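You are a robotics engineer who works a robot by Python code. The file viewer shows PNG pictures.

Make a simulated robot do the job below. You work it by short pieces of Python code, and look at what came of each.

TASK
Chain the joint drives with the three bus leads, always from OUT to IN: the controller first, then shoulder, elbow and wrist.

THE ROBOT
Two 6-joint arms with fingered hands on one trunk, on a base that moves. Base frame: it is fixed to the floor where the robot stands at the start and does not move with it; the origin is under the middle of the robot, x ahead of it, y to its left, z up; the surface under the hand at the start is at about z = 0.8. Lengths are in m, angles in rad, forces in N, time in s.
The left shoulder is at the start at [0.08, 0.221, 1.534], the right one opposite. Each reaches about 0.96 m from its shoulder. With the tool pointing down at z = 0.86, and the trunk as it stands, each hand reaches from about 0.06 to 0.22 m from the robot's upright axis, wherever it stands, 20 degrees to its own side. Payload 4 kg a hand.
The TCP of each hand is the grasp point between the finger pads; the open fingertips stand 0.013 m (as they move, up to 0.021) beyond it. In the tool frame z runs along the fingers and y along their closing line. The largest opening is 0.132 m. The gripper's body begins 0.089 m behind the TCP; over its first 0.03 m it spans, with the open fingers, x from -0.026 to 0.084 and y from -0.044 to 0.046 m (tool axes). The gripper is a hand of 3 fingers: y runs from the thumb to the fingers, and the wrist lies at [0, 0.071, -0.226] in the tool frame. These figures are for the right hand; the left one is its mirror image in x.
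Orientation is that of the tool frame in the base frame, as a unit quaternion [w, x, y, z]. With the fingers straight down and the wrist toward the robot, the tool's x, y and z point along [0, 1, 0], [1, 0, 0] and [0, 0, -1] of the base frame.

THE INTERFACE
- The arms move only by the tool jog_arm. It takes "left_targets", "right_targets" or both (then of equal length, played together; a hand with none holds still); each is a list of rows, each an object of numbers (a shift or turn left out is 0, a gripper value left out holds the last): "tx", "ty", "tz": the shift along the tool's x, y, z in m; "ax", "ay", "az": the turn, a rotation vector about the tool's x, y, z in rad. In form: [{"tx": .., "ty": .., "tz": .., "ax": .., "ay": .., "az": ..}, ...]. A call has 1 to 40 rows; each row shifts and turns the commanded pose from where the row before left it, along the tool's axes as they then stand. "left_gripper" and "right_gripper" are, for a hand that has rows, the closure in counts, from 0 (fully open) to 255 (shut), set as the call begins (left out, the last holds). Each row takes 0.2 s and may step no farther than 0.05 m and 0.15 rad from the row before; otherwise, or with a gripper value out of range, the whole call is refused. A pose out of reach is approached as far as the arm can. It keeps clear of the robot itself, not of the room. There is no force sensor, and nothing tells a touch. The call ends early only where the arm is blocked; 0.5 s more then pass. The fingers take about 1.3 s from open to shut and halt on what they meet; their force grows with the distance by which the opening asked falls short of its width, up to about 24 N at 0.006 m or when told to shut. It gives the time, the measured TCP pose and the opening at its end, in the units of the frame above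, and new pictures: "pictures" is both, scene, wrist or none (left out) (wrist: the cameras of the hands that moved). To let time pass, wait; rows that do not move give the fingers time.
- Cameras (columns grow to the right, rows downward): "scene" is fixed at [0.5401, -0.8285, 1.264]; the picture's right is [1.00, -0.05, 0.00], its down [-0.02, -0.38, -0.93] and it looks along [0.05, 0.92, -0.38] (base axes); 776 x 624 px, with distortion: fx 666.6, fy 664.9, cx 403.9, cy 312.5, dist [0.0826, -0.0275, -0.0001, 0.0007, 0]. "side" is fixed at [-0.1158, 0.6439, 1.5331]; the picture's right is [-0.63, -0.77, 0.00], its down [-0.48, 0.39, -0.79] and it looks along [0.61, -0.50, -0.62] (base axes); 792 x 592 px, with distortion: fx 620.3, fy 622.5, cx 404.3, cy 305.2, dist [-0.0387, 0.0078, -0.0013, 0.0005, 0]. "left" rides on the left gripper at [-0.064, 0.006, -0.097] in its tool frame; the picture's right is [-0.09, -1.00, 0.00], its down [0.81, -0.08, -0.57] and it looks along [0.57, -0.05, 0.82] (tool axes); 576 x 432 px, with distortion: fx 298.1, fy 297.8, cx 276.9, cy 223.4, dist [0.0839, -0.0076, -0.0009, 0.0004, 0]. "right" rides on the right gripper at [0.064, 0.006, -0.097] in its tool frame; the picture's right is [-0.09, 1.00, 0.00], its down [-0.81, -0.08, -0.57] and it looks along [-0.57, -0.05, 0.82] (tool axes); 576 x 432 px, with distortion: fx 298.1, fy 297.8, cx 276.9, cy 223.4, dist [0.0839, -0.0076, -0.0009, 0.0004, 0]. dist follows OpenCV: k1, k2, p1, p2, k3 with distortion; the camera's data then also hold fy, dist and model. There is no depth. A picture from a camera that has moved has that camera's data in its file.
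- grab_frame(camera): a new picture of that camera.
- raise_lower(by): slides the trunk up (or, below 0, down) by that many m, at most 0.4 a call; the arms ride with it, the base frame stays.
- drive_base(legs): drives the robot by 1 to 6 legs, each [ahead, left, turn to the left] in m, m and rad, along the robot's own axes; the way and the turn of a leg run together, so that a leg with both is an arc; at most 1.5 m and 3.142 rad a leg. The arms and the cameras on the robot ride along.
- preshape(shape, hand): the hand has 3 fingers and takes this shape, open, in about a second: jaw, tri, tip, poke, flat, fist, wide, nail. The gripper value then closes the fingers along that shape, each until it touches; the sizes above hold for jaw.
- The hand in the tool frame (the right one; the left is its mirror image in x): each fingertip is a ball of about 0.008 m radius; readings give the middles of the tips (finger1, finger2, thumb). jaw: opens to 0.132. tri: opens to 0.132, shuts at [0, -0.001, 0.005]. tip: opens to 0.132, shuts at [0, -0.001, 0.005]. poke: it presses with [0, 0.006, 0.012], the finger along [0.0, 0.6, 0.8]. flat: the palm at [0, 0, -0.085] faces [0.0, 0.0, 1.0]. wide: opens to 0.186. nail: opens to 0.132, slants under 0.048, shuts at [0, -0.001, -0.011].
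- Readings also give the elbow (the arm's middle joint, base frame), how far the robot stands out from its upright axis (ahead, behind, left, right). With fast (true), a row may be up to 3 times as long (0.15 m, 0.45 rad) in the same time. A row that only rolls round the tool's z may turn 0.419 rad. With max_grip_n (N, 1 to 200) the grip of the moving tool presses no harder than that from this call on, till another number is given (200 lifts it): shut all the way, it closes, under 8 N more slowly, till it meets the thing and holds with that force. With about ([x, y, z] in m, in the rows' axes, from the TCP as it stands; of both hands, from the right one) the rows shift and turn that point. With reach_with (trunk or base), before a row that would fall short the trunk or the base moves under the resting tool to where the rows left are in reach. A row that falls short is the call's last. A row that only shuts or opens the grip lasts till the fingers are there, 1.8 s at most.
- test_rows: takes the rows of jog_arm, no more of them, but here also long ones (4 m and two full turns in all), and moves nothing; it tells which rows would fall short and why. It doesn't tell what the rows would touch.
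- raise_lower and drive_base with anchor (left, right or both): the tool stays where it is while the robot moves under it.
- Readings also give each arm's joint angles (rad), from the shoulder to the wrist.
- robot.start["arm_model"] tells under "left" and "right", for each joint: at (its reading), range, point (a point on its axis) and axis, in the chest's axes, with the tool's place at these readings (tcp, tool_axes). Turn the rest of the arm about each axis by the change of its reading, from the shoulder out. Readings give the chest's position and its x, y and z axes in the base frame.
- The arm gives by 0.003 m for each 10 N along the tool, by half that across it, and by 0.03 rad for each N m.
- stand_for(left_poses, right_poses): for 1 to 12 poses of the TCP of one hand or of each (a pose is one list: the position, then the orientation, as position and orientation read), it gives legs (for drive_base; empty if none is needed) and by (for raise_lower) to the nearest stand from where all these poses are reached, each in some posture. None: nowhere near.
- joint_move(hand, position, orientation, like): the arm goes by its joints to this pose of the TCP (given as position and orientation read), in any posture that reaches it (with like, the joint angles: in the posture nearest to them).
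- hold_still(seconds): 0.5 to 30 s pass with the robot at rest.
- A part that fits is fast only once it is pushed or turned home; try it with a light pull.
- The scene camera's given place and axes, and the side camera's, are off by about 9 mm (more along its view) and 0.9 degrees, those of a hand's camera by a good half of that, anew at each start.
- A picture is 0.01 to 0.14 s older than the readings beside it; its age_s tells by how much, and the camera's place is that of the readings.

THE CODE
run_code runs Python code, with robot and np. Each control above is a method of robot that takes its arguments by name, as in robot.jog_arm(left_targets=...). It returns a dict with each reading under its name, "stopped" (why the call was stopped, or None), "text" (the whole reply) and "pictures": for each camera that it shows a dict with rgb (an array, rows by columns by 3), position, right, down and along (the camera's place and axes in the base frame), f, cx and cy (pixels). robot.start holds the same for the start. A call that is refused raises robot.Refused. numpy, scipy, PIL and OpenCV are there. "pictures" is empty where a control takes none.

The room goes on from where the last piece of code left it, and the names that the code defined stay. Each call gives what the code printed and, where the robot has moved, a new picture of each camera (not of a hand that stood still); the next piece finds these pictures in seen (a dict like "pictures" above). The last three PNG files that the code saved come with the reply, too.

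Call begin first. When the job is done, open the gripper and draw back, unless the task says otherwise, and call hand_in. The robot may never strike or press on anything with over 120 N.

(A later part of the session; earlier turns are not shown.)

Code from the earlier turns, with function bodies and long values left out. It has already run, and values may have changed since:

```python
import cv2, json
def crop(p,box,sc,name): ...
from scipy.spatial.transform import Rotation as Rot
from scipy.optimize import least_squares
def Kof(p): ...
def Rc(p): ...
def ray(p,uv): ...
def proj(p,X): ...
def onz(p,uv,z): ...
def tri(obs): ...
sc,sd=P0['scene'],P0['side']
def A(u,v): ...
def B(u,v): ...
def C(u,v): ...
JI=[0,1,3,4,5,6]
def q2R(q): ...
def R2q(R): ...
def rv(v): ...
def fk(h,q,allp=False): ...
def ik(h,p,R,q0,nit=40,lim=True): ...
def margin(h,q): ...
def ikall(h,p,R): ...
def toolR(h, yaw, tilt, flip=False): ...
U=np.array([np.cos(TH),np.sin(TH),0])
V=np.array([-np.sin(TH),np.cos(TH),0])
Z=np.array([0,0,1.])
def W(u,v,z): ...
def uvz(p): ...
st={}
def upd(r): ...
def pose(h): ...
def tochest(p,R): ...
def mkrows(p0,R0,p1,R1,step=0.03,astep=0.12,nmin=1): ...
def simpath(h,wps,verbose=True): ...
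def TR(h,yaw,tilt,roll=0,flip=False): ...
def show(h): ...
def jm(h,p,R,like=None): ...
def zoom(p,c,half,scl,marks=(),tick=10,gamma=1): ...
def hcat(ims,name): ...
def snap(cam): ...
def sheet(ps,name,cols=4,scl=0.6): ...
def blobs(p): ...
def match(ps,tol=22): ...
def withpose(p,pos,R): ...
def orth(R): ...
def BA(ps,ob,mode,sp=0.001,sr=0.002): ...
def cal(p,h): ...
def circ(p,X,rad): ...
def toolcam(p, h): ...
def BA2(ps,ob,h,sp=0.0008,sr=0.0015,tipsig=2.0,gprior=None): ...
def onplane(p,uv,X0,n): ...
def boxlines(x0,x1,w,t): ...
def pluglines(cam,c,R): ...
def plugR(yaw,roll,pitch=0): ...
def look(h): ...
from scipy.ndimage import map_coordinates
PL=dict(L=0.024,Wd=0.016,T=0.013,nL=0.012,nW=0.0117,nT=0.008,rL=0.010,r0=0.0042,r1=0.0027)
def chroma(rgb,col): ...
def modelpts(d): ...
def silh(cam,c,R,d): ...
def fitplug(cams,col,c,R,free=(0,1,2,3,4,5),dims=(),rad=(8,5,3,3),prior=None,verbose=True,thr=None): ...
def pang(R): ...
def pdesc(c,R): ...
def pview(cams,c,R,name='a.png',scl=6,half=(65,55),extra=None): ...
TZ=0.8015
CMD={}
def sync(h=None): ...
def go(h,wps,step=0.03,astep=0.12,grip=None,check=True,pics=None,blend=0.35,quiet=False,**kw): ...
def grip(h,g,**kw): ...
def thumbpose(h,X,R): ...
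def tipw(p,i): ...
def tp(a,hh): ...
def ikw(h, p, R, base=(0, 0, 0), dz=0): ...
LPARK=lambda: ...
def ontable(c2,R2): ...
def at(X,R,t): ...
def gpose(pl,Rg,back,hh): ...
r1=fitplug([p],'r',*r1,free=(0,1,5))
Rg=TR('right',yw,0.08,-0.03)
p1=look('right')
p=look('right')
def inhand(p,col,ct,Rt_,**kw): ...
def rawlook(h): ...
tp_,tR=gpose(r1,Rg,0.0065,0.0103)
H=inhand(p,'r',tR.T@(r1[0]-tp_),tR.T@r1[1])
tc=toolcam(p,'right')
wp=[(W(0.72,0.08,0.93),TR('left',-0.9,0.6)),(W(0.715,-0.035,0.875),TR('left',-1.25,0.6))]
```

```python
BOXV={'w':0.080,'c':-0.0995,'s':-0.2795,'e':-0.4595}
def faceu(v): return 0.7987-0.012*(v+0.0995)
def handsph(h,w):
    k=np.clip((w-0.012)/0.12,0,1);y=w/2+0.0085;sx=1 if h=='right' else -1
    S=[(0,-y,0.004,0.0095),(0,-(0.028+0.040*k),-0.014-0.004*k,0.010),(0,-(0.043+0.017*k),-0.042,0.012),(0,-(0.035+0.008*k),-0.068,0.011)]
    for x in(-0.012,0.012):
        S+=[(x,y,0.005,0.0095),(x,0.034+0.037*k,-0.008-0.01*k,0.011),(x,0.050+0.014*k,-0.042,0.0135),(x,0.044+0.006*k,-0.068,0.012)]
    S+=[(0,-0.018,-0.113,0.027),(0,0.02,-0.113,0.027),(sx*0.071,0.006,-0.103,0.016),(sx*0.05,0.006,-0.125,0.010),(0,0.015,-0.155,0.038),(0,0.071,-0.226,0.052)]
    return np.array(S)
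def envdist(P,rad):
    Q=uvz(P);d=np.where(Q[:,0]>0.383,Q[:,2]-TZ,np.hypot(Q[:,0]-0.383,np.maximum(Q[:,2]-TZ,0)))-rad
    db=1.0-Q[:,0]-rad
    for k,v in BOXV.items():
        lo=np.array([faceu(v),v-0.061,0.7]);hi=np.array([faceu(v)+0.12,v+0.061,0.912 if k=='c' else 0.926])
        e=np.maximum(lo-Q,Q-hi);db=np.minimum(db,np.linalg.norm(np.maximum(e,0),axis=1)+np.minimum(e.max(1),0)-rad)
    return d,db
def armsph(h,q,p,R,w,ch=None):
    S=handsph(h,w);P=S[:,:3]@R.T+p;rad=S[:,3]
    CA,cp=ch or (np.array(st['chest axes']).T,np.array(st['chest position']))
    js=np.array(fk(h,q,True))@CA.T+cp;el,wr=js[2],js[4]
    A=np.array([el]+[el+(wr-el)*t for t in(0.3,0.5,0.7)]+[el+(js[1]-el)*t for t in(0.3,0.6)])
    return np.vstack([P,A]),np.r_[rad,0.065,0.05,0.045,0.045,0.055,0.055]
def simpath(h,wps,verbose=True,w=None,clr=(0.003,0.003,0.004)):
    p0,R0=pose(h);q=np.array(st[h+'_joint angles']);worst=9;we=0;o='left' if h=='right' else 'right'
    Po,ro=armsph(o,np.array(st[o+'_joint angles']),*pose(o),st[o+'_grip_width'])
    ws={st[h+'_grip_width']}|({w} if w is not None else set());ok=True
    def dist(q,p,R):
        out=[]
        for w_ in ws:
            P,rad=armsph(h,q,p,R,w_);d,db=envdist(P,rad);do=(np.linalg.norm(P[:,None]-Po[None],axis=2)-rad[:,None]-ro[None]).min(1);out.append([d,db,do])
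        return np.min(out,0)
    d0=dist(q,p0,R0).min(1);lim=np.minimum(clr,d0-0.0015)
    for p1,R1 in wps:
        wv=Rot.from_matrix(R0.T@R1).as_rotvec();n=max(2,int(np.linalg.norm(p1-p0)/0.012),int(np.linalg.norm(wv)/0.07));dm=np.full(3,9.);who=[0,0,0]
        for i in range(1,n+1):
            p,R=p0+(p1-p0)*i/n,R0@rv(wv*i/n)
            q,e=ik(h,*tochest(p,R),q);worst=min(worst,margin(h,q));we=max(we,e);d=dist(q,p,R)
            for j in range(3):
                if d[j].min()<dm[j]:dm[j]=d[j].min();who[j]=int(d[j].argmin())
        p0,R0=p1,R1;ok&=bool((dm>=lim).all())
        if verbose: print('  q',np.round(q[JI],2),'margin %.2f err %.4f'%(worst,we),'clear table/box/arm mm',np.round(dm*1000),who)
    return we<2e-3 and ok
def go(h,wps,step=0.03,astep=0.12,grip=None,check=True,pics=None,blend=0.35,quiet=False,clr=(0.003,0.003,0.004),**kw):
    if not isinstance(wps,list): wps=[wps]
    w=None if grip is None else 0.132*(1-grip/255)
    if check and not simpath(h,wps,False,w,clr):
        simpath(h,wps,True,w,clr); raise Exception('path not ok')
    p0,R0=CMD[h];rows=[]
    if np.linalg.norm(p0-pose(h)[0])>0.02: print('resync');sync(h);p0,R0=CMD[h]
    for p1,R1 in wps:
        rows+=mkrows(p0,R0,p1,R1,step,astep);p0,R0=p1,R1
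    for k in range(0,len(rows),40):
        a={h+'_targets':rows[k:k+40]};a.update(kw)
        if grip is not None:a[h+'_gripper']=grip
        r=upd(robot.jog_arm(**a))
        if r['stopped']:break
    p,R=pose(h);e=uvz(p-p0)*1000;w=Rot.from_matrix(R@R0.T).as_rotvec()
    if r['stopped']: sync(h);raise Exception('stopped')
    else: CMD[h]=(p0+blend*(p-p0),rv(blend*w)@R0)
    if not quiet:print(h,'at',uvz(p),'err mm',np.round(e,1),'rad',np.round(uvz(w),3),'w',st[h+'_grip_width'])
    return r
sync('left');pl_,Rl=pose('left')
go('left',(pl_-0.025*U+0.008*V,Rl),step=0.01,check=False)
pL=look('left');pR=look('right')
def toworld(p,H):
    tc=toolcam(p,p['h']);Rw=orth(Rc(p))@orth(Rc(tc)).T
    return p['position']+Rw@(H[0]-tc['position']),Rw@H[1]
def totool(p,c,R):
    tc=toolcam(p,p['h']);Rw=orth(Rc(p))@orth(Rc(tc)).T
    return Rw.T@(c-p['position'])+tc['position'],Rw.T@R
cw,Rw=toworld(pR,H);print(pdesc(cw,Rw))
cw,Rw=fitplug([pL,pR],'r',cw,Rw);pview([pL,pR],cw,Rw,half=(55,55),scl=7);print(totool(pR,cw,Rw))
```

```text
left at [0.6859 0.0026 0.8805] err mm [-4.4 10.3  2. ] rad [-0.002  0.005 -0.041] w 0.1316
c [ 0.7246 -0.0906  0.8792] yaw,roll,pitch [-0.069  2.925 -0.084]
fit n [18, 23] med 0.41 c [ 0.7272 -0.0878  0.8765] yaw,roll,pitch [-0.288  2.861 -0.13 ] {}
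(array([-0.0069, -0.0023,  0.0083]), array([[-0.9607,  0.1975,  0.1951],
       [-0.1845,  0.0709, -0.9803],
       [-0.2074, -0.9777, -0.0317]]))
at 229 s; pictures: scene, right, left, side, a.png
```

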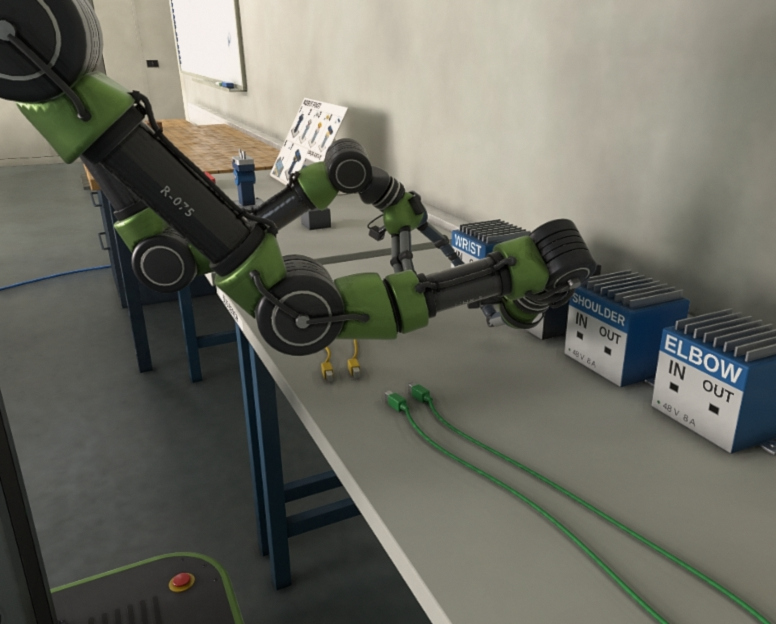

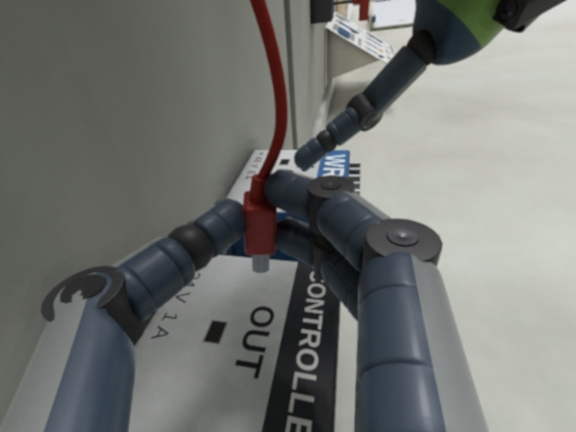

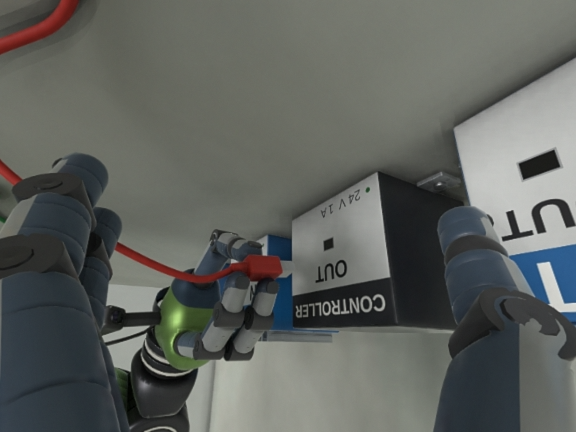

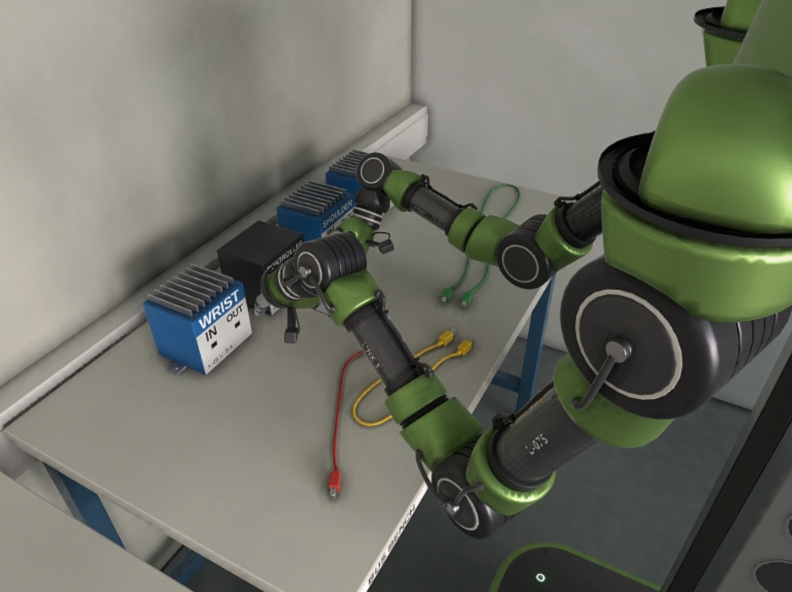

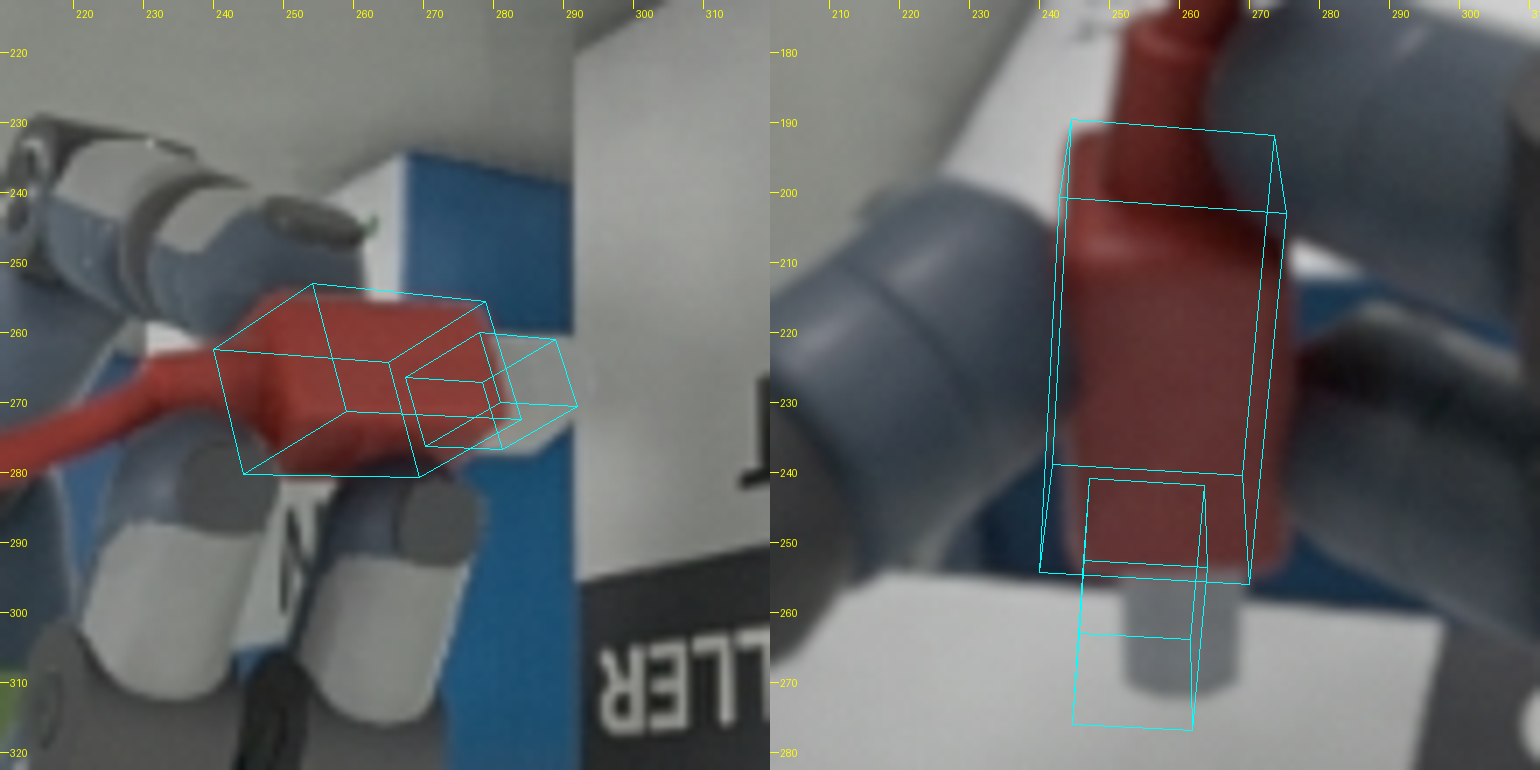

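```python
def fingerocc(tips,T=None):
    S=[]
    for i,t in enumerate(np.array(tips)):
        k=np.clip((abs(t[1])-0.014)/0.06,0,1);sg=np.sign(t[1])
        dj=np.array([t[0],sg*(0.031+0.039*k),-0.010-0.008*k]);kn=np.array([t[0],sg*(0.047+0.015*k),-0.042])
        for a in np.linspace(0,1,7):S.append(np.r_[t+(dj-t)*a,0.0085+0.001*a])
        for a in np.linspace(0.2,1,5):S.append(np.r_[dj+(kn-dj)*a,0.0115])
    S=np.array(S)
    if T is not None:S[:,:3]=S[:,:3]@T[1].T+T[0]
    return S
def toolT(p): return toworld(p,(np.zeros(3),np.eye(3)))
def occof(*ps): return np.vstack([fingerocc(p['tips'],toolT(p)) for p in ps])
def hidden(cam,X,occ):
    if occ is None:return False
    d=X-cam['position'];L=np.linalg.norm(d);d=d/L;v=occ[:,:3]-cam['position'];t=v@d
    r2=(v*v).sum(1)-t*t;m=r2<(occ[:,3]+0.0004)**2
    return bool((m&(t<L+0.002)).any())
def fitplug(cams,col,c,R,free=(0,1,2,3,4,5),dims=(),rad=(8,5,3,3),prior=None,verbose=True,thr=None,occ=None,offs=1.5,rprior=0.3):
    d=dict(PL);c=np.array(c,float);R=R.copy();chs=[chroma(p['rgb'],col) for p in cams];c0,R0=c.copy(),R.copy()
    thr=thr or {'r':22,'y':25,'g':10}[col];nc=len(cams);off=np.zeros((nc,2));no=2*nc if nc>1 else 0
    for it,rd in enumerate(rad):
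        ob=[];ms=modelpts(d)
        for ci,cam in enumerate(cams):
            ch=chs[ci];o=[];rgb=cam['rgb'].astype(float)
            for j,a,b,t,q,n in silh(cam,c,R,d):
                q=q+off[ci]
                if hidden(cam,R@(ms[j][a]*(1-t)+ms[j][b]*t)+c,occ):continue
                ss=np.arange(-rd-2,rd+2.01,0.25);xy=q+ss[:,None]*n
                if xy.min()<0 or xy[:,0].max()>ch.shape[1]-1 or xy[:,1].max()>ch.shape[0]-1:continue
                pr=np.maximum(map_coordinates(ch,[xy[:,1],xy[:,0]],order=1),-12)
                gr=pr[:-8]-pr[8:];ok=(pr[8:]<0.55*pr[:-8]+2)&(pr[:-8]>thr)
                if not ok.any():continue
                k=np.argmax(gr*ok);hi=pr[max(0,k-2)];lo=pr[min(len(pr)-1,k+10)];mid=(hi+lo)/2
                seg=pr[k:k+9];w=np.nonzero((seg[:-1]>=mid)&(seg[1:]<mid))[0]
                if not len(w):continue
                w=w[0];s0=ss[k+w]+0.25*(seg[w]-mid)/(seg[w]-seg[w+1])
                o.append((j,a,b,t,q+s0*n,n))
            ob.append(o)
        def upk(x):
            dd=np.zeros(6);dd[list(free)]=x[:len(free)];d2=dict(d)
            for i,k in enumerate(dims):d2[k]=d[k]+x[len(free)+i]
            return c+dd[:3],rv(dd[3:])@R,d2,(off+x[len(x)-no:].reshape(-1,2) if no else off)
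        def f(x):
            c2,R2,d2,of=upk(x);m2=modelpts(d2) if dims else ms;e=[]
            for ci,(cam,o) in enumerate(zip(cams,ob)):
                if not o:continue
                X=np.array([m2[j][a]*(1-t)+m2[j][b]*t for j,a,b,t,_,_ in o]);q=proj(cam,X@R2.T+c2)+of[ci]
                e.append(((q-np.array([k[4] for k in o]))*np.array([k[5] for k in o])).sum(1))
            pe=np.r_[(c2-c0)/0.02,cv2.Rodrigues(R2@R0.T)[0].ravel()/(rprior if it else 0.02),of.ravel()/offs]
            if prior is not None: pe=np.r_[pe,prior(c2,R2)]
            return np.r_[np.concatenate(e),pe]
        so=least_squares(f,np.zeros(len(free)+len(dims)+no),loss='soft_l1',f_scale=0.5,x_scale=[0.001 if i<3 else 0.05 for i in free]+[0.001]*len(dims)+[1]*no)
        c,R,d,off=upk(so.x)
    n=sum(len(o) for o in ob);global LASTOB,LASTOFF;LASTOB=ob;LASTOFF=off
    sg=np.sqrt(np.diag(np.linalg.inv(so.jac.T@so.jac)))[:len(free)]*0.6
    if verbose:print('fit n',[len(o) for o in ob],'med',round(float(np.median(np.abs(so.fun[:n]))),2),pdesc(c,R),{k:round(d[k],4) for k in dims},'sig',np.round(sg,4),'off',np.round(off.ravel(),1))
    return c,R
def pview(cams,c,R,name='a.png',scl=6,half=(65,55),extra=None,obs=True):
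    ims=[]
    for i,p in enumerate(cams):
        ok=obs and len(LASTOB)==len(cams)
        mk=[l+(LASTOFF[i] if ok else 0) for l in pluglines(p,c,R)]+(extra(p) if extra else [])
        if ok: mk+=[np.array([k[4],k[4]+k[5]*0.8]) for k in LASTOB[i]]
        ims.append(zoom(p,proj(p,c+R[:,0]*0.003)[0],half,scl,marks=mk,gamma=0.75))
    hcat(ims,name)
cw,Rw=toworld(pR,H)
cw,Rw=fitplug([pL,pR],'r',cw,Rw,occ=occof(pR));pview([pL,pR],cw,Rw,half=(55,55),scl=7);print(totool(pR,cw,Rw))
```

```text
fit n [31, 58] med 0.25 c [ 0.7266 -0.0887  0.8777] yaw,roll,pitch [-0.07   2.867 -0.109] {} sig [0.0005 0.0006 0.0005 0.0189 0.0091 0.032 ] off [ 0.3 -1.3  0.3  0.2]
(array([-0.0064, -0.0012,  0.0071]), array([[-0.9928, -0.0042,  0.1196],
       [-0.1196,  0.0599, -0.991 ],
       [-0.003 , -0.9982, -0.06  ]]))
at 229 s; pictures: a.png
```

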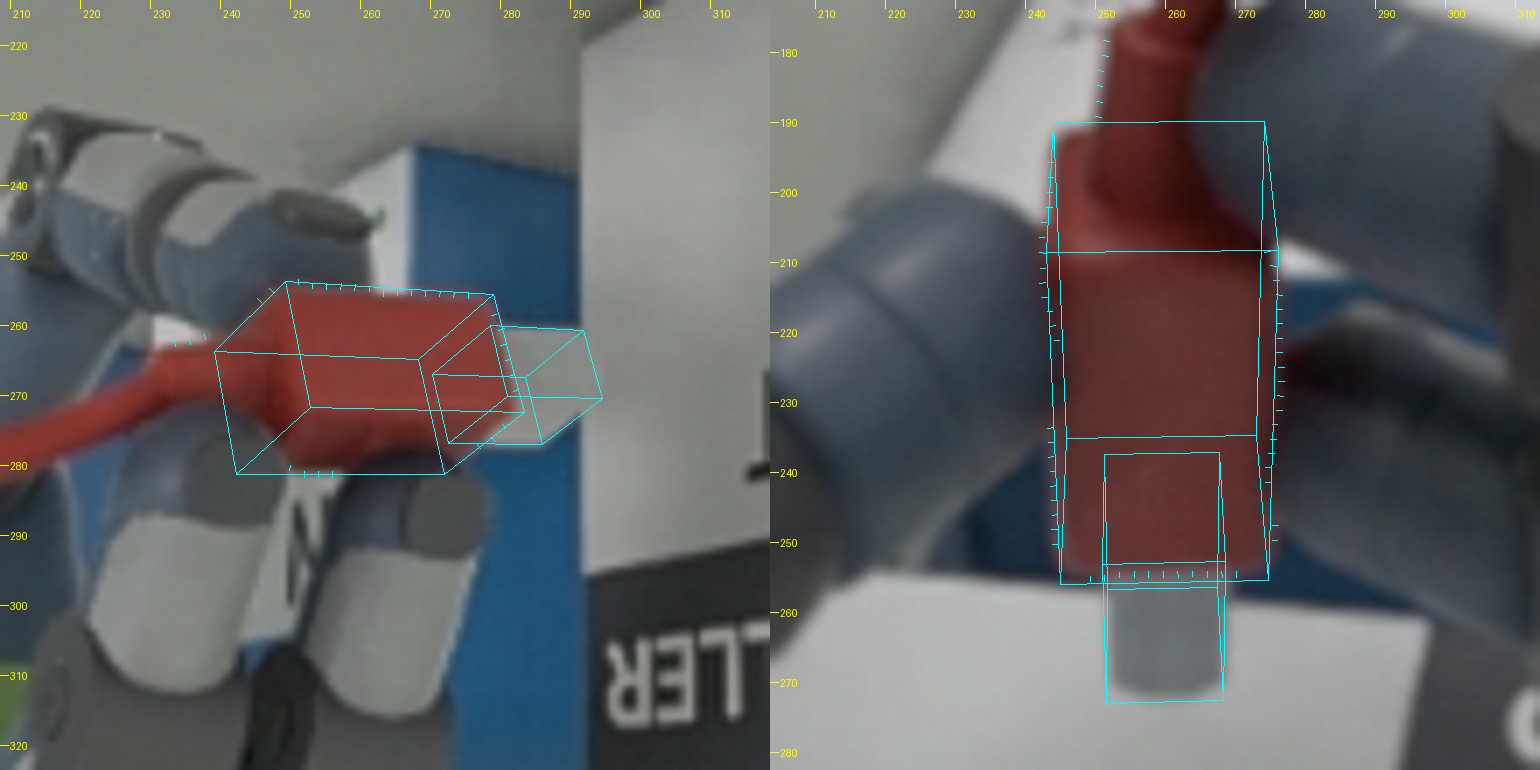

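```python
HR=totool(pR,cw,Rw)
X=onz(sd,(334,480),0.809);print(uvz(X))
wp=[(pose('left')[0]+Z*0.07-0.02*U+0.02*V,pose('left')[1]),(W(0.60,0.18,0.95),TR('left',-0.6,0.5)),(W(0.53,0.20,0.87),TR('left',-0.2,0.3))]
print(simpath('left',wp));go('left',wp);p=look('left')
```

```text
[0.4757 0.2213 0.809 ]
  q [-0.36  0.34  2.01 -0.19 -1.46 -2.18] margin 0.54 err 0.0002 clear table/box/arm mm [69. 37. 78.] [4, 0, 8]
  q [-0.2   0.17  2.31 -0.46 -1.74 -2.06] margin 0.26 err 0.0002 clear table/box/arm mm [ 91.  63. 116.] [18, 0, 8]
  q [-0.32  0.03  2.26 -0.79 -1.94 -1.78] margin 0.06 err 0.0002 clear table/box/arm mm [ 51. 184. 231.] [4, 0, 8]
True
left at [0.5328 0.2112 0.87  ] err mm [ 2.8 11.2  0. ] rad [ 0.003  0.001 -0.023] w 0.1316
at 233 s; pictures: scene, left, side
```

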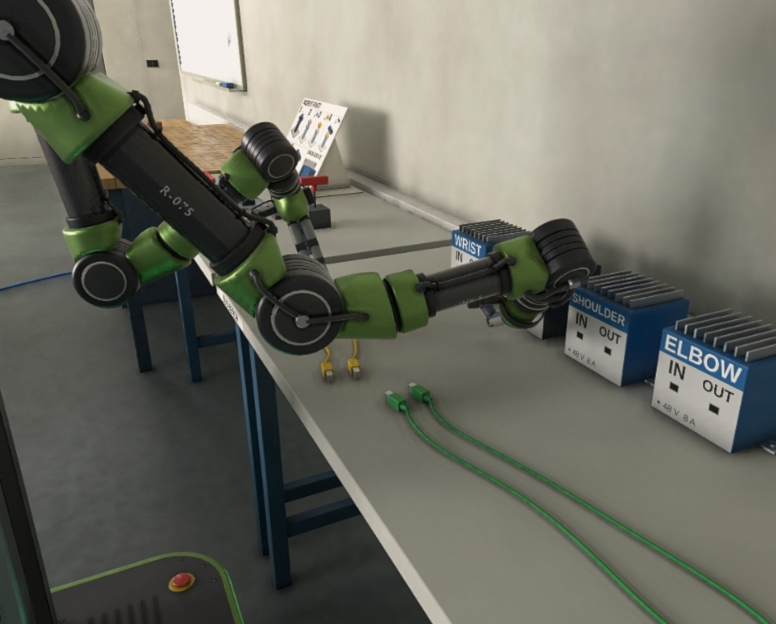

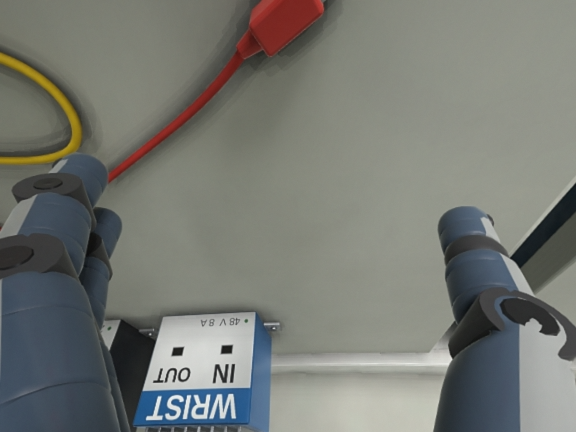

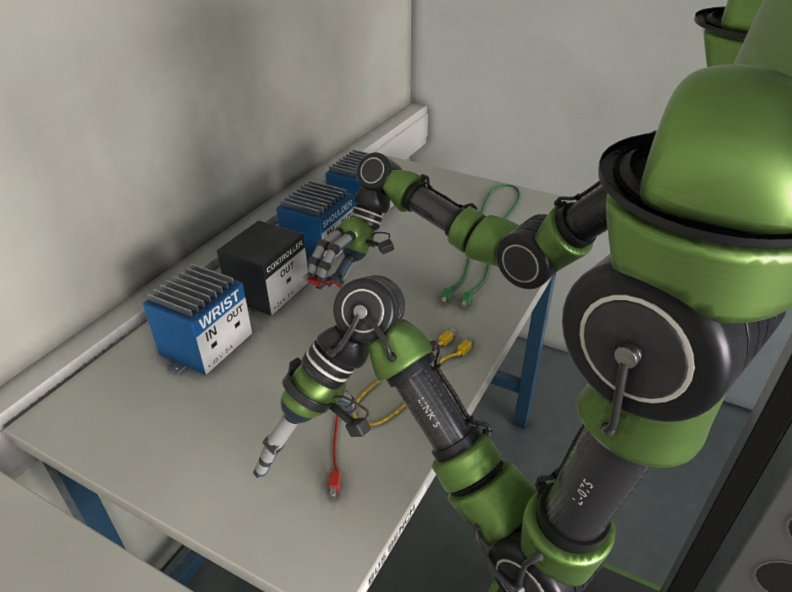

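```python
sync('left')
r=upd(robot.raise_lower(by=0.07,anchor='right'));sync();show('right');show('left')
Rt=TR('left',-0.3,0.25,-0.16)
TB=[0,-0.0745,0.004]
wp=[at(np.r_[X[:2],TZ+0.045],Rt,TB)]
print(simpath('left',wp));go('left',wp);p=look('left')
r2=fitplug([p],'r',X,plugR(2.15,np.pi/2),free=(0,1,5),rad=(25,15,8,5,3),occ=occof(p));pview([p],*r2,half=(90,70))
```

```text
right uvz [ 0.7185 -0.0954  0.8801] z-axis [ 0.0436  0.9765 -0.2111] x [-0.999   0.0431 -0.0069] q [ 0.195  0.565  1.009  0.656 -1.653 -1.688] w 0.0107
left uvz [0.5316 0.2123 0.9399] z-axis [ 0.287  -0.0632 -0.9558] x [ 0.931  -0.2166  0.2939] q [-0.291  0.017  2.281 -0.771 -1.922 -1.827] w 0.1316
  q [-0.42 -0.21  2.28 -0.59 -1.87 -1.59] margin 0.09 err 0.0003 clear table/box/arm mm [ 36. 268. 259.] [0, 8, 17]
True
left at [0.4534 0.1504 0.8636] err mm [ 0.2 -1.5  1.4] rad [-0.005 -0.004  0.003] w 0.1316
fit n [89] med 0.2 c [0.4823 0.2177 0.809 ] yaw,roll,pitch [2.062 1.571 0.   ] {} sig [0.0001 0.0001 0.0058] off [0. 0.]
at 236 s; pictures: scene, left, side, a.png
```

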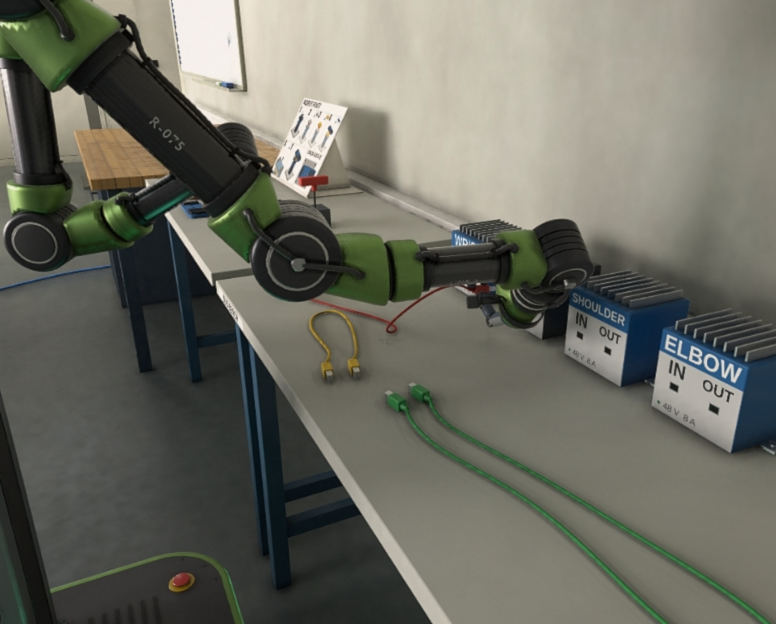

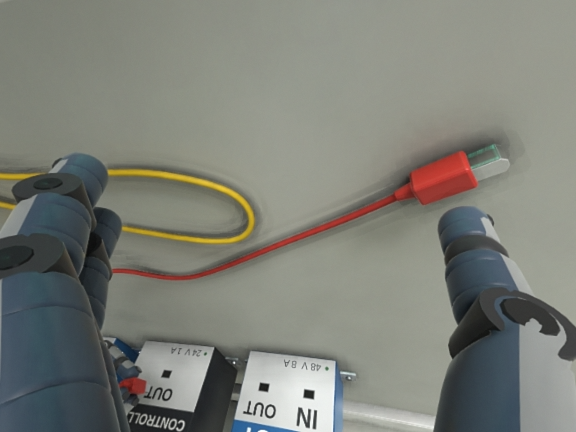

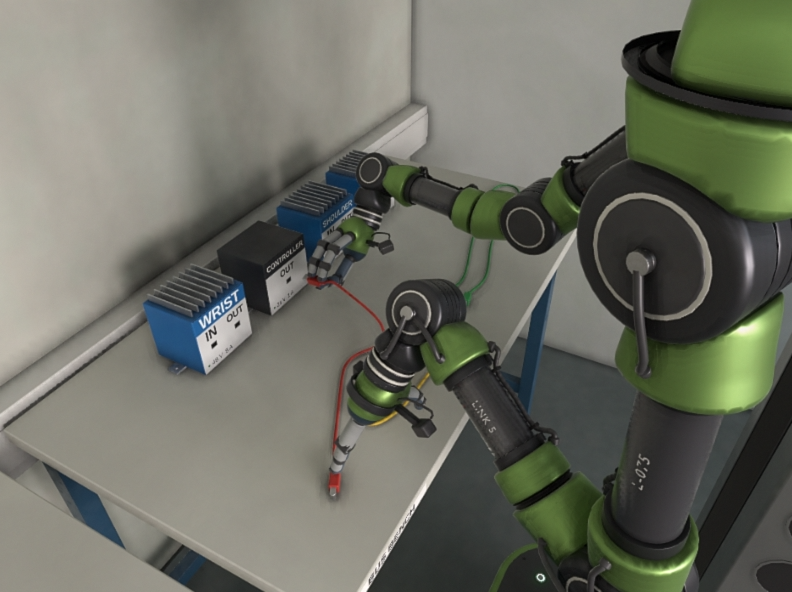

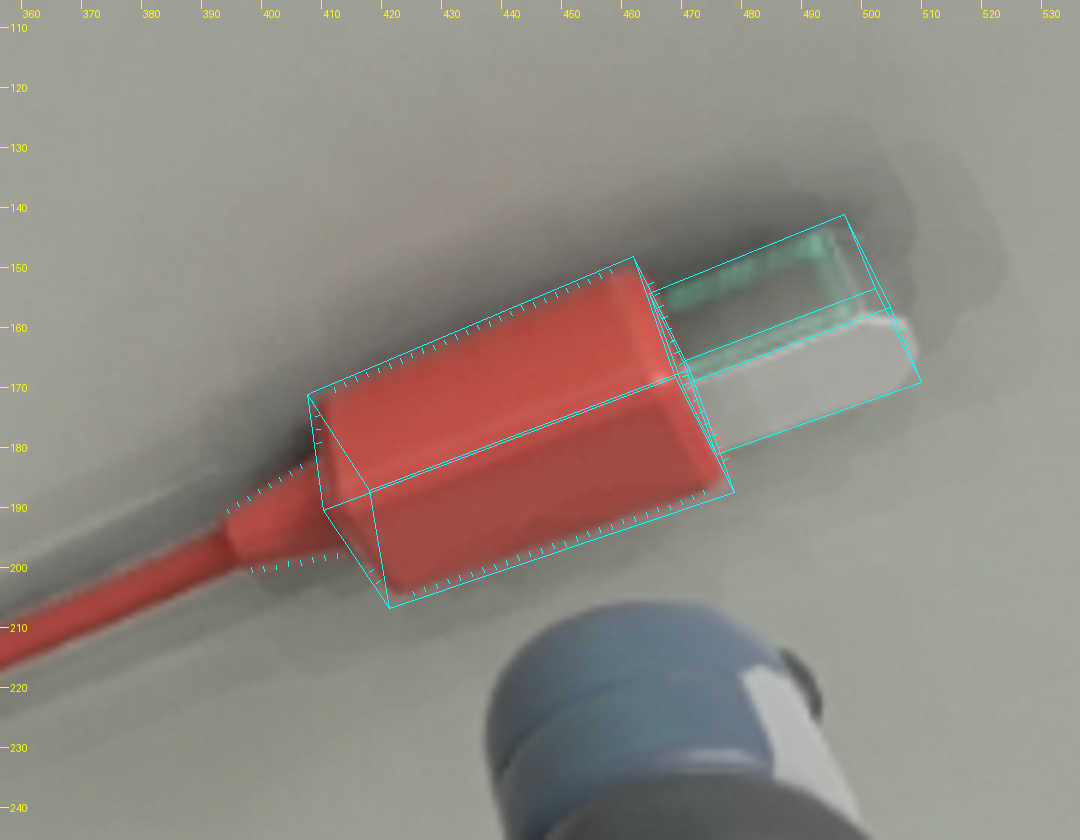

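```python
def tiparc(h,pl,Rt,side,r=0.0215,th1=1.1,TB=[0,-0.0745,0.004],shots=False,step=0.003):
    c,R=pl;f=R[:,0]*[1,1,0];f/=np.linalg.norm(f);d=np.cross(Z,f)*side   # side=+1: top goes to the plug's left
    piv=np.r_[c[:2],TZ]+d*0.0067
    P=lambda th,rr:at(piv+d*rr*np.sin(th)+Z*rr*np.cos(th),Rt,TB)
    go(h,P(-0.1,0.029),clr=(-0.004,0.003,0.004));ims=[]
    ths=np.linspace(-0.1,th1,9)
    segs=[ths[:4],ths[4:6],ths[6:8],ths[8:]] if shots else [ths]
    for sg in segs:
        go(h,[P(t,r) for t in sg],step=step,blend=0,clr=(-0.004,0.003,0.004))
        if shots: ims.append(snap(h))
    p,R_=CMD[h];go(h,[(p+d*0.006+Z*0.003,R_),(p+d*0.006+Z*0.035,R_)],step=0.01,clr=(-0.004,0.003,0.004))
    return ims
ims=tiparc('left',r2,Rt,+1,shots=True)
p=look('left');sheet([zoom(q,(460,200),(110,90),2) for q in ims+[p]],'a.png',3,1)
```

```text
left at [0.4563 0.1428 0.8475] err mm [-0.1 -3.7  1.4] rad [-0.006 -0.     0.001] w 0.1316
left at [0.4478 0.1421 0.84  ] err mm [0.4 0.4 2.6] rad [ 0.006 -0.004  0.   ] w 0.1318
left at [0.4441 0.1391 0.8368] err mm [1.7 0.  2.5] rad [ 0.008 -0.007  0.003] w 0.1313
left at [0.4392 0.138  0.83  ] err mm [0.8 1.  0.3] rad [-0.006 -0.     0.003] w 0.1322
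left at [0.4375 0.1363 0.8273] err mm [0.6 0.1 0.4] rad [-0.008  0.     0.   ] w 0.1322
left at [0.4328 0.1325 0.8634] err mm [ 1.2 -0.8  1.5] rad [-0.008  0.     0.   ] w 0.1322
at 245 s; pictures: scene, left, side, a.png
```

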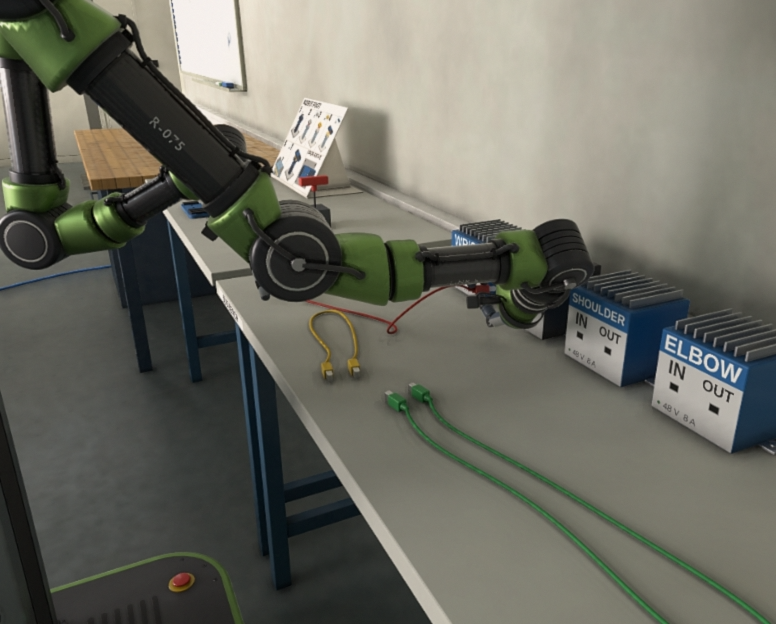

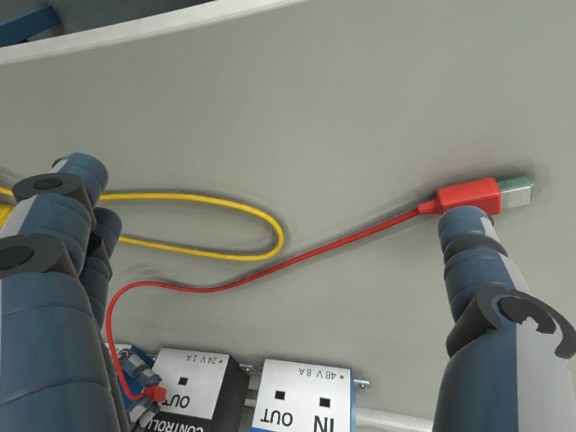

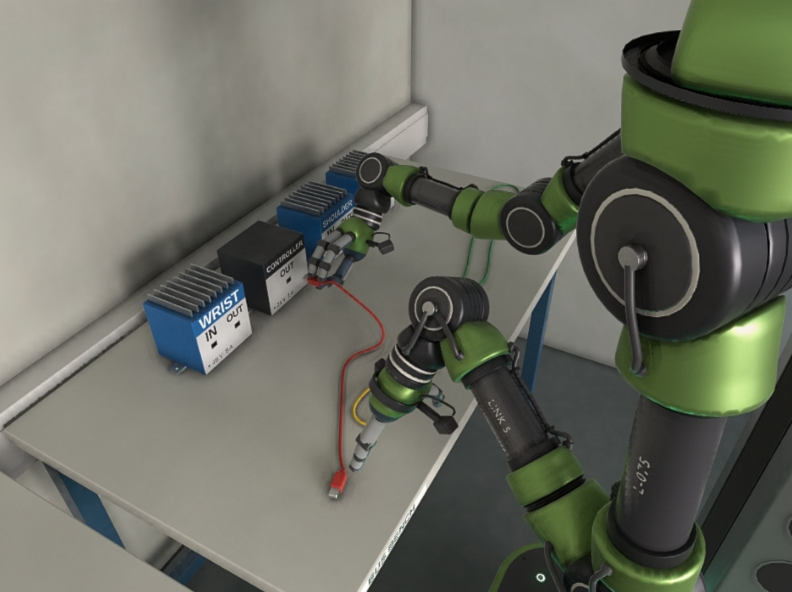

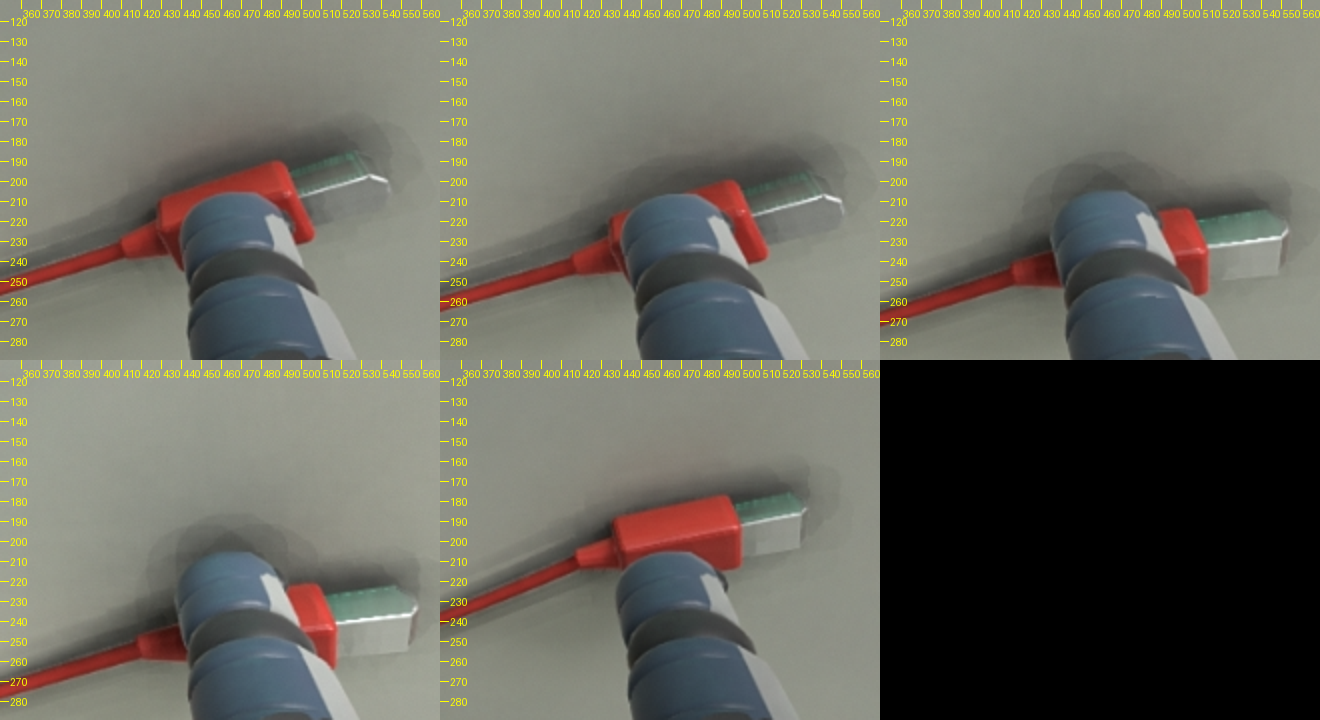

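```python
wp=[(W(0.50,0.22,0.93),TR('left',-0.3,0.45)),(W(0.60,0.36,1.05),TR('left',-0.2,0.75))]
go('left',wp)
def placepose(H,c,R): 
    Rt_=R@H[1].T; return c-Rt_@H[0],Rt_
Rp=TR('right',0.12,0.0,-0.05);cp=W(0.665,-0.12,TZ+0.0075)
pp_=cp-Rp@HR[0];print(uvz(pp_),pdesc(cp,Rp@HR[1]))
wp=[(W(0.70,-0.10,0.89),TR('right',0.1,0.3,1.0)),(W(0.68,-0.11,0.88),TR('right',0.2,0.3,0.4)),(pp_+Z*0.03,Rp)]
print(simpath('right',wp));go('right',wp,step=0.02)
go('right',(np.r_[pp_[:2],0.8165],Rp),step=0.006,clr=(-0.002,0.003,0.004))
grip('right',195);p1=look('right')
go('right',(CMD['right'][0]+Z*0.04,Rp),step=0.01);p=look('right')
r1=fitplug([p],'r',cp,plugR(0,np.pi/2),free=(0,1,5),rad=(15,8,5,3),occ=occof(p));pview([p],*r1,half=(90,70))
```

```text
left at [0.5995 0.3593 1.0505] err mm [-0.5 -0.7  0.5] rad [ 0.001  0.005 -0.001] w 0.1322
[ 0.6585 -0.1192  0.8161] c [ 0.665 -0.12   0.809] yaw,roll,pitch [0.    1.461 0.009]
  q [ 0.12  0.38  1.5   0.32 -1.7  -1.48] margin 0.31 err 0.0000 clear table/box/arm mm [ 39.  61. 349.] [2, 16, 23]
  q [-0.1   0.33  1.69 -0.29 -1.75 -1.59] margin 0.25 err 0.0000 clear table/box/arm mm [ 60.  80. 322.] [0, 4, 18]
  q [-0.29  0.44  1.41 -0.78 -1.9  -1.64] margin 0.11 err 0.0000 clear table/box/arm mm [ 29. 102. 264.] [4, 4, 17]
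True
right at [ 0.6578 -0.1176  0.8475] err mm [-0.7  1.6  1.4] rad [-0.003  0.003 -0.   ] w 0.0104
right at [ 0.6568 -0.1169  0.8161] err mm [-1.6  2.3 -0.4] rad [-0.003  0.003 -0.   ] w 0.0109
grip 195 w 0.0327 [[0.0123, 0.0226, 0.0048], [-0.0117, 0.0242, 0.0055], [-0.0002, -0.025, 0.0041]]
right at [ 0.658  -0.117   0.8572] err mm [0.1 1.4 0.8] rad [ 0.006 -0.     0.002] w 0.0326
fit n [65] med 2.01 c [ 0.6617 -0.1238  0.809 ] yaw,roll,pitch [-0.198  1.571  0.   ] {} sig [0.0002 0.0004 0.0198] off [0. 0.]
at 256 s; pictures: scene, right, left, side, a.png
```

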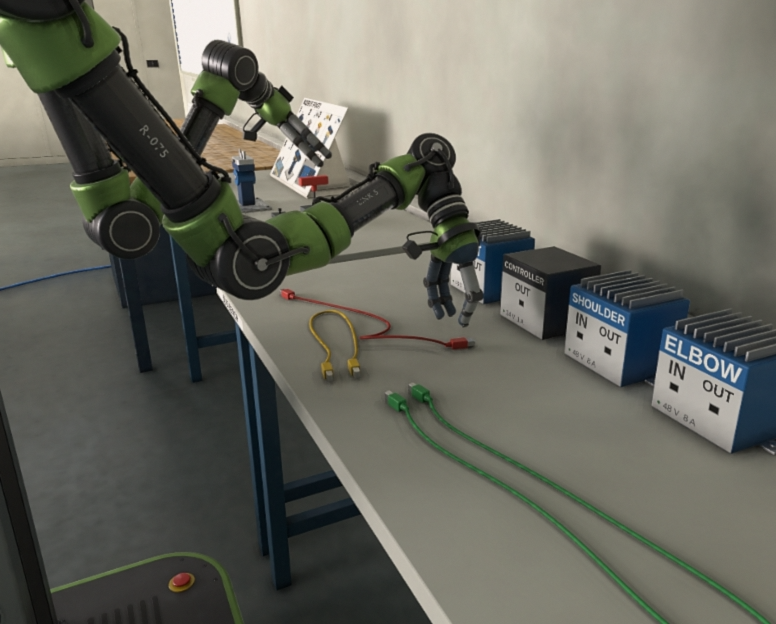

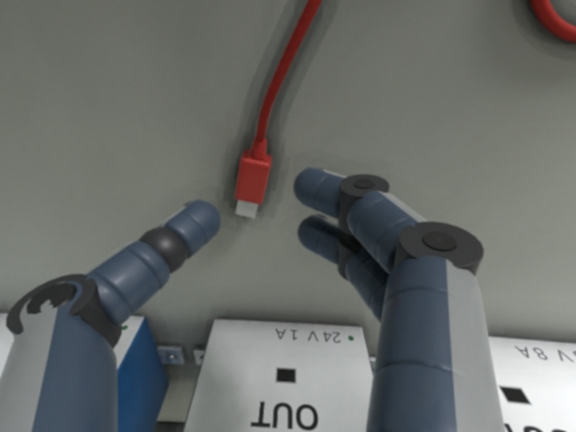

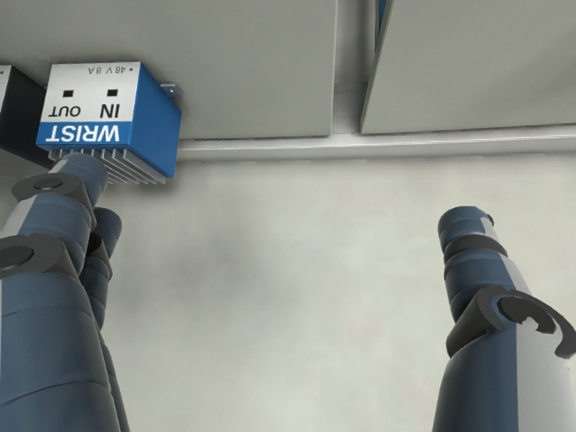

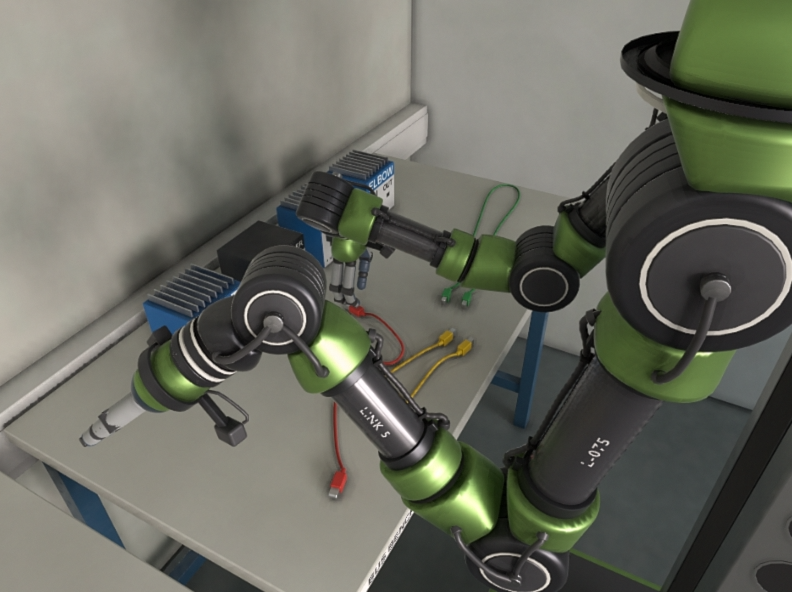

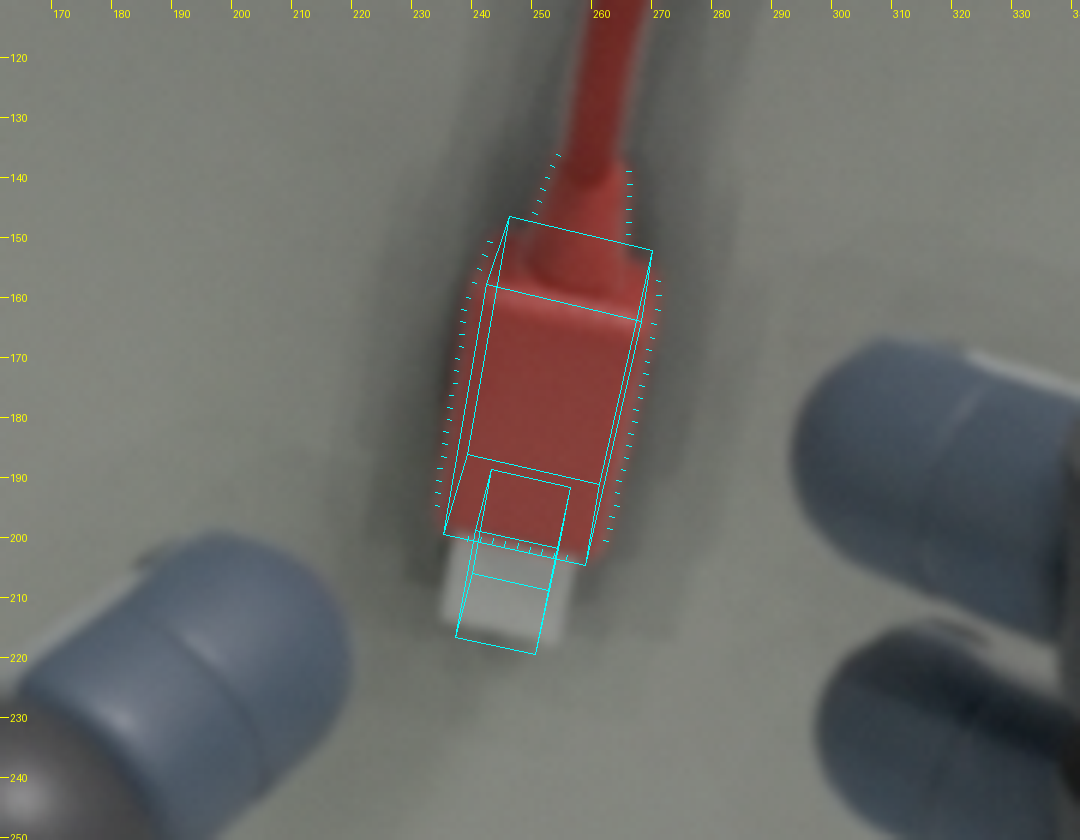

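```python
TZ=0.8008
def fitflat(p,col,c,yaw,flat=True,rad=(12,8,5,3)):
    c=np.r_[c[:2],TZ+(PL['T'] if flat else PL['Wd'])/2]
    return fitplug([p],col,c,plugR(yaw,np.pi if flat else np.pi/2),free=(0,1,5),rad=rad,occ=occof(p))
r1=fitflat(p,'r',r1[0],-0.19);fitplug([p],'r',*r1,occ=occof(p))
LOW=(-0.004,0.003,0.004)
def pick(h,pl,col,back=0.0075,tilt=0.05,roll=0.04,flat=True,force=14,gopen=203,zc=0.8146):
    sg=1 if h=='right' else -1
    def gp(pl,z):
        R=TR(h,pang(pl[1])[0],tilt,sg*roll);X=pl[0]-pl[1][:,0]*back
        p_,_=at(X,R,[0,-0.0005,0.0045]);return np.r_[p_[:2],z],R
    go(h,gp(pl,zc+0.02),grip=gopen,quiet=True);upd(robot.hold_still(seconds=0.6));p=look(h)
    pl=fitflat(p,col,pl[0],pang(pl[1])[0],flat,rad=(8,5,3))
    # aim in the tool frame, free of reading noise
    Tp,TRr=toolT(p);tgt=gp(pl,zc);corr=CMD[h][0]-Tp;corr[2]=0;print('corr',uvz(corr))
    tgt=(tgt[0]+0.6*corr,tgt[1])
    go(h,(tgt[0]+Z*0.006,tgt[1]),step=0.006,clr=LOW,blend=0,quiet=True);go(h,tgt,step=0.003,clr=LOW,blend=0)
    p0=look(h)
    grip(h,255,max_grip_n=force);p1=look(h)
    H=totool(p0,*pl);print('expected in hand',np.round(H[0]*1000,1))
    go(h,(CMD[h][0]+Z*0.035,CMD[h][1]),step=0.007,clr=LOW);p=look(h);print(st[h+'_fingertips'],st[h+'_grip_width'])
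    tc=toolcam(p,h);H=fitplug([tc],col,H[0],H[1],occ=fingerocc(p['tips']),verbose=False);hdesc(H)
    cx=260 if h=='right' else 283
    hcat([zoom(p0,(cx,220),(60,70),4,gamma=0.7),zoom(p1,(cx,220),(60,70),4,gamma=0.7),zoom(p,(cx,220),(60,70),4,marks=pluglines(tc,*H),gamma=0.7)],'a.png')
    return H
def hdesc(H): print('in hand c',np.round(H[0]*1000,1),'axis',np.round(H[1][:,0],3),'wide',np.round(H[1][:,1],3))
HR=pick('right',r1,'r')
```

```text
fit n [67] med 0.44 c [ 0.6631 -0.1241  0.8075] yaw,roll,pitch [-0.195  3.142  0.   ] {} sig [0.0001 0.0001 0.0069] off [0. 0.]
fit n [69] med 0.14 c [ 0.6608 -0.1235  0.8118] yaw,roll,pitch [-0.193 -3.131 -0.035] {} sig [0.0004 0.0001 0.0008 0.0286 0.0632 0.0068] off [0. 0.]
  q [-0.24  0.44  1.4  -0.68 -2.01 -1.35] margin 0.00 err 0.0039 clear table/box/arm mm [ 19. 110. 271.] [0, 6, 17]
Traceback (most recent call last):
  File "code49", line 28, in <module>
    HR=pick('right',r1,'r')
  File "code49", line 13, in pick
    go(h,gp(pl,zc+0.02),grip=gopen,quiet=True);upd(robot.hold_still(seconds=0.6));p=look(h)
    ~~^^^^^^^^^^^^^^^^^^^^^^^^^^^^^^^^^^^^^^^^
  File "code43", line 48, in go
    simpath(h,wps,True,w,clr); raise Exception('path not ok')
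                               ^^^^^^^^^^^^^^^^^^^^^^^^^^^^^^
Exception: path not ok
at 256 s; pictures: none, as the robot has not moved
```

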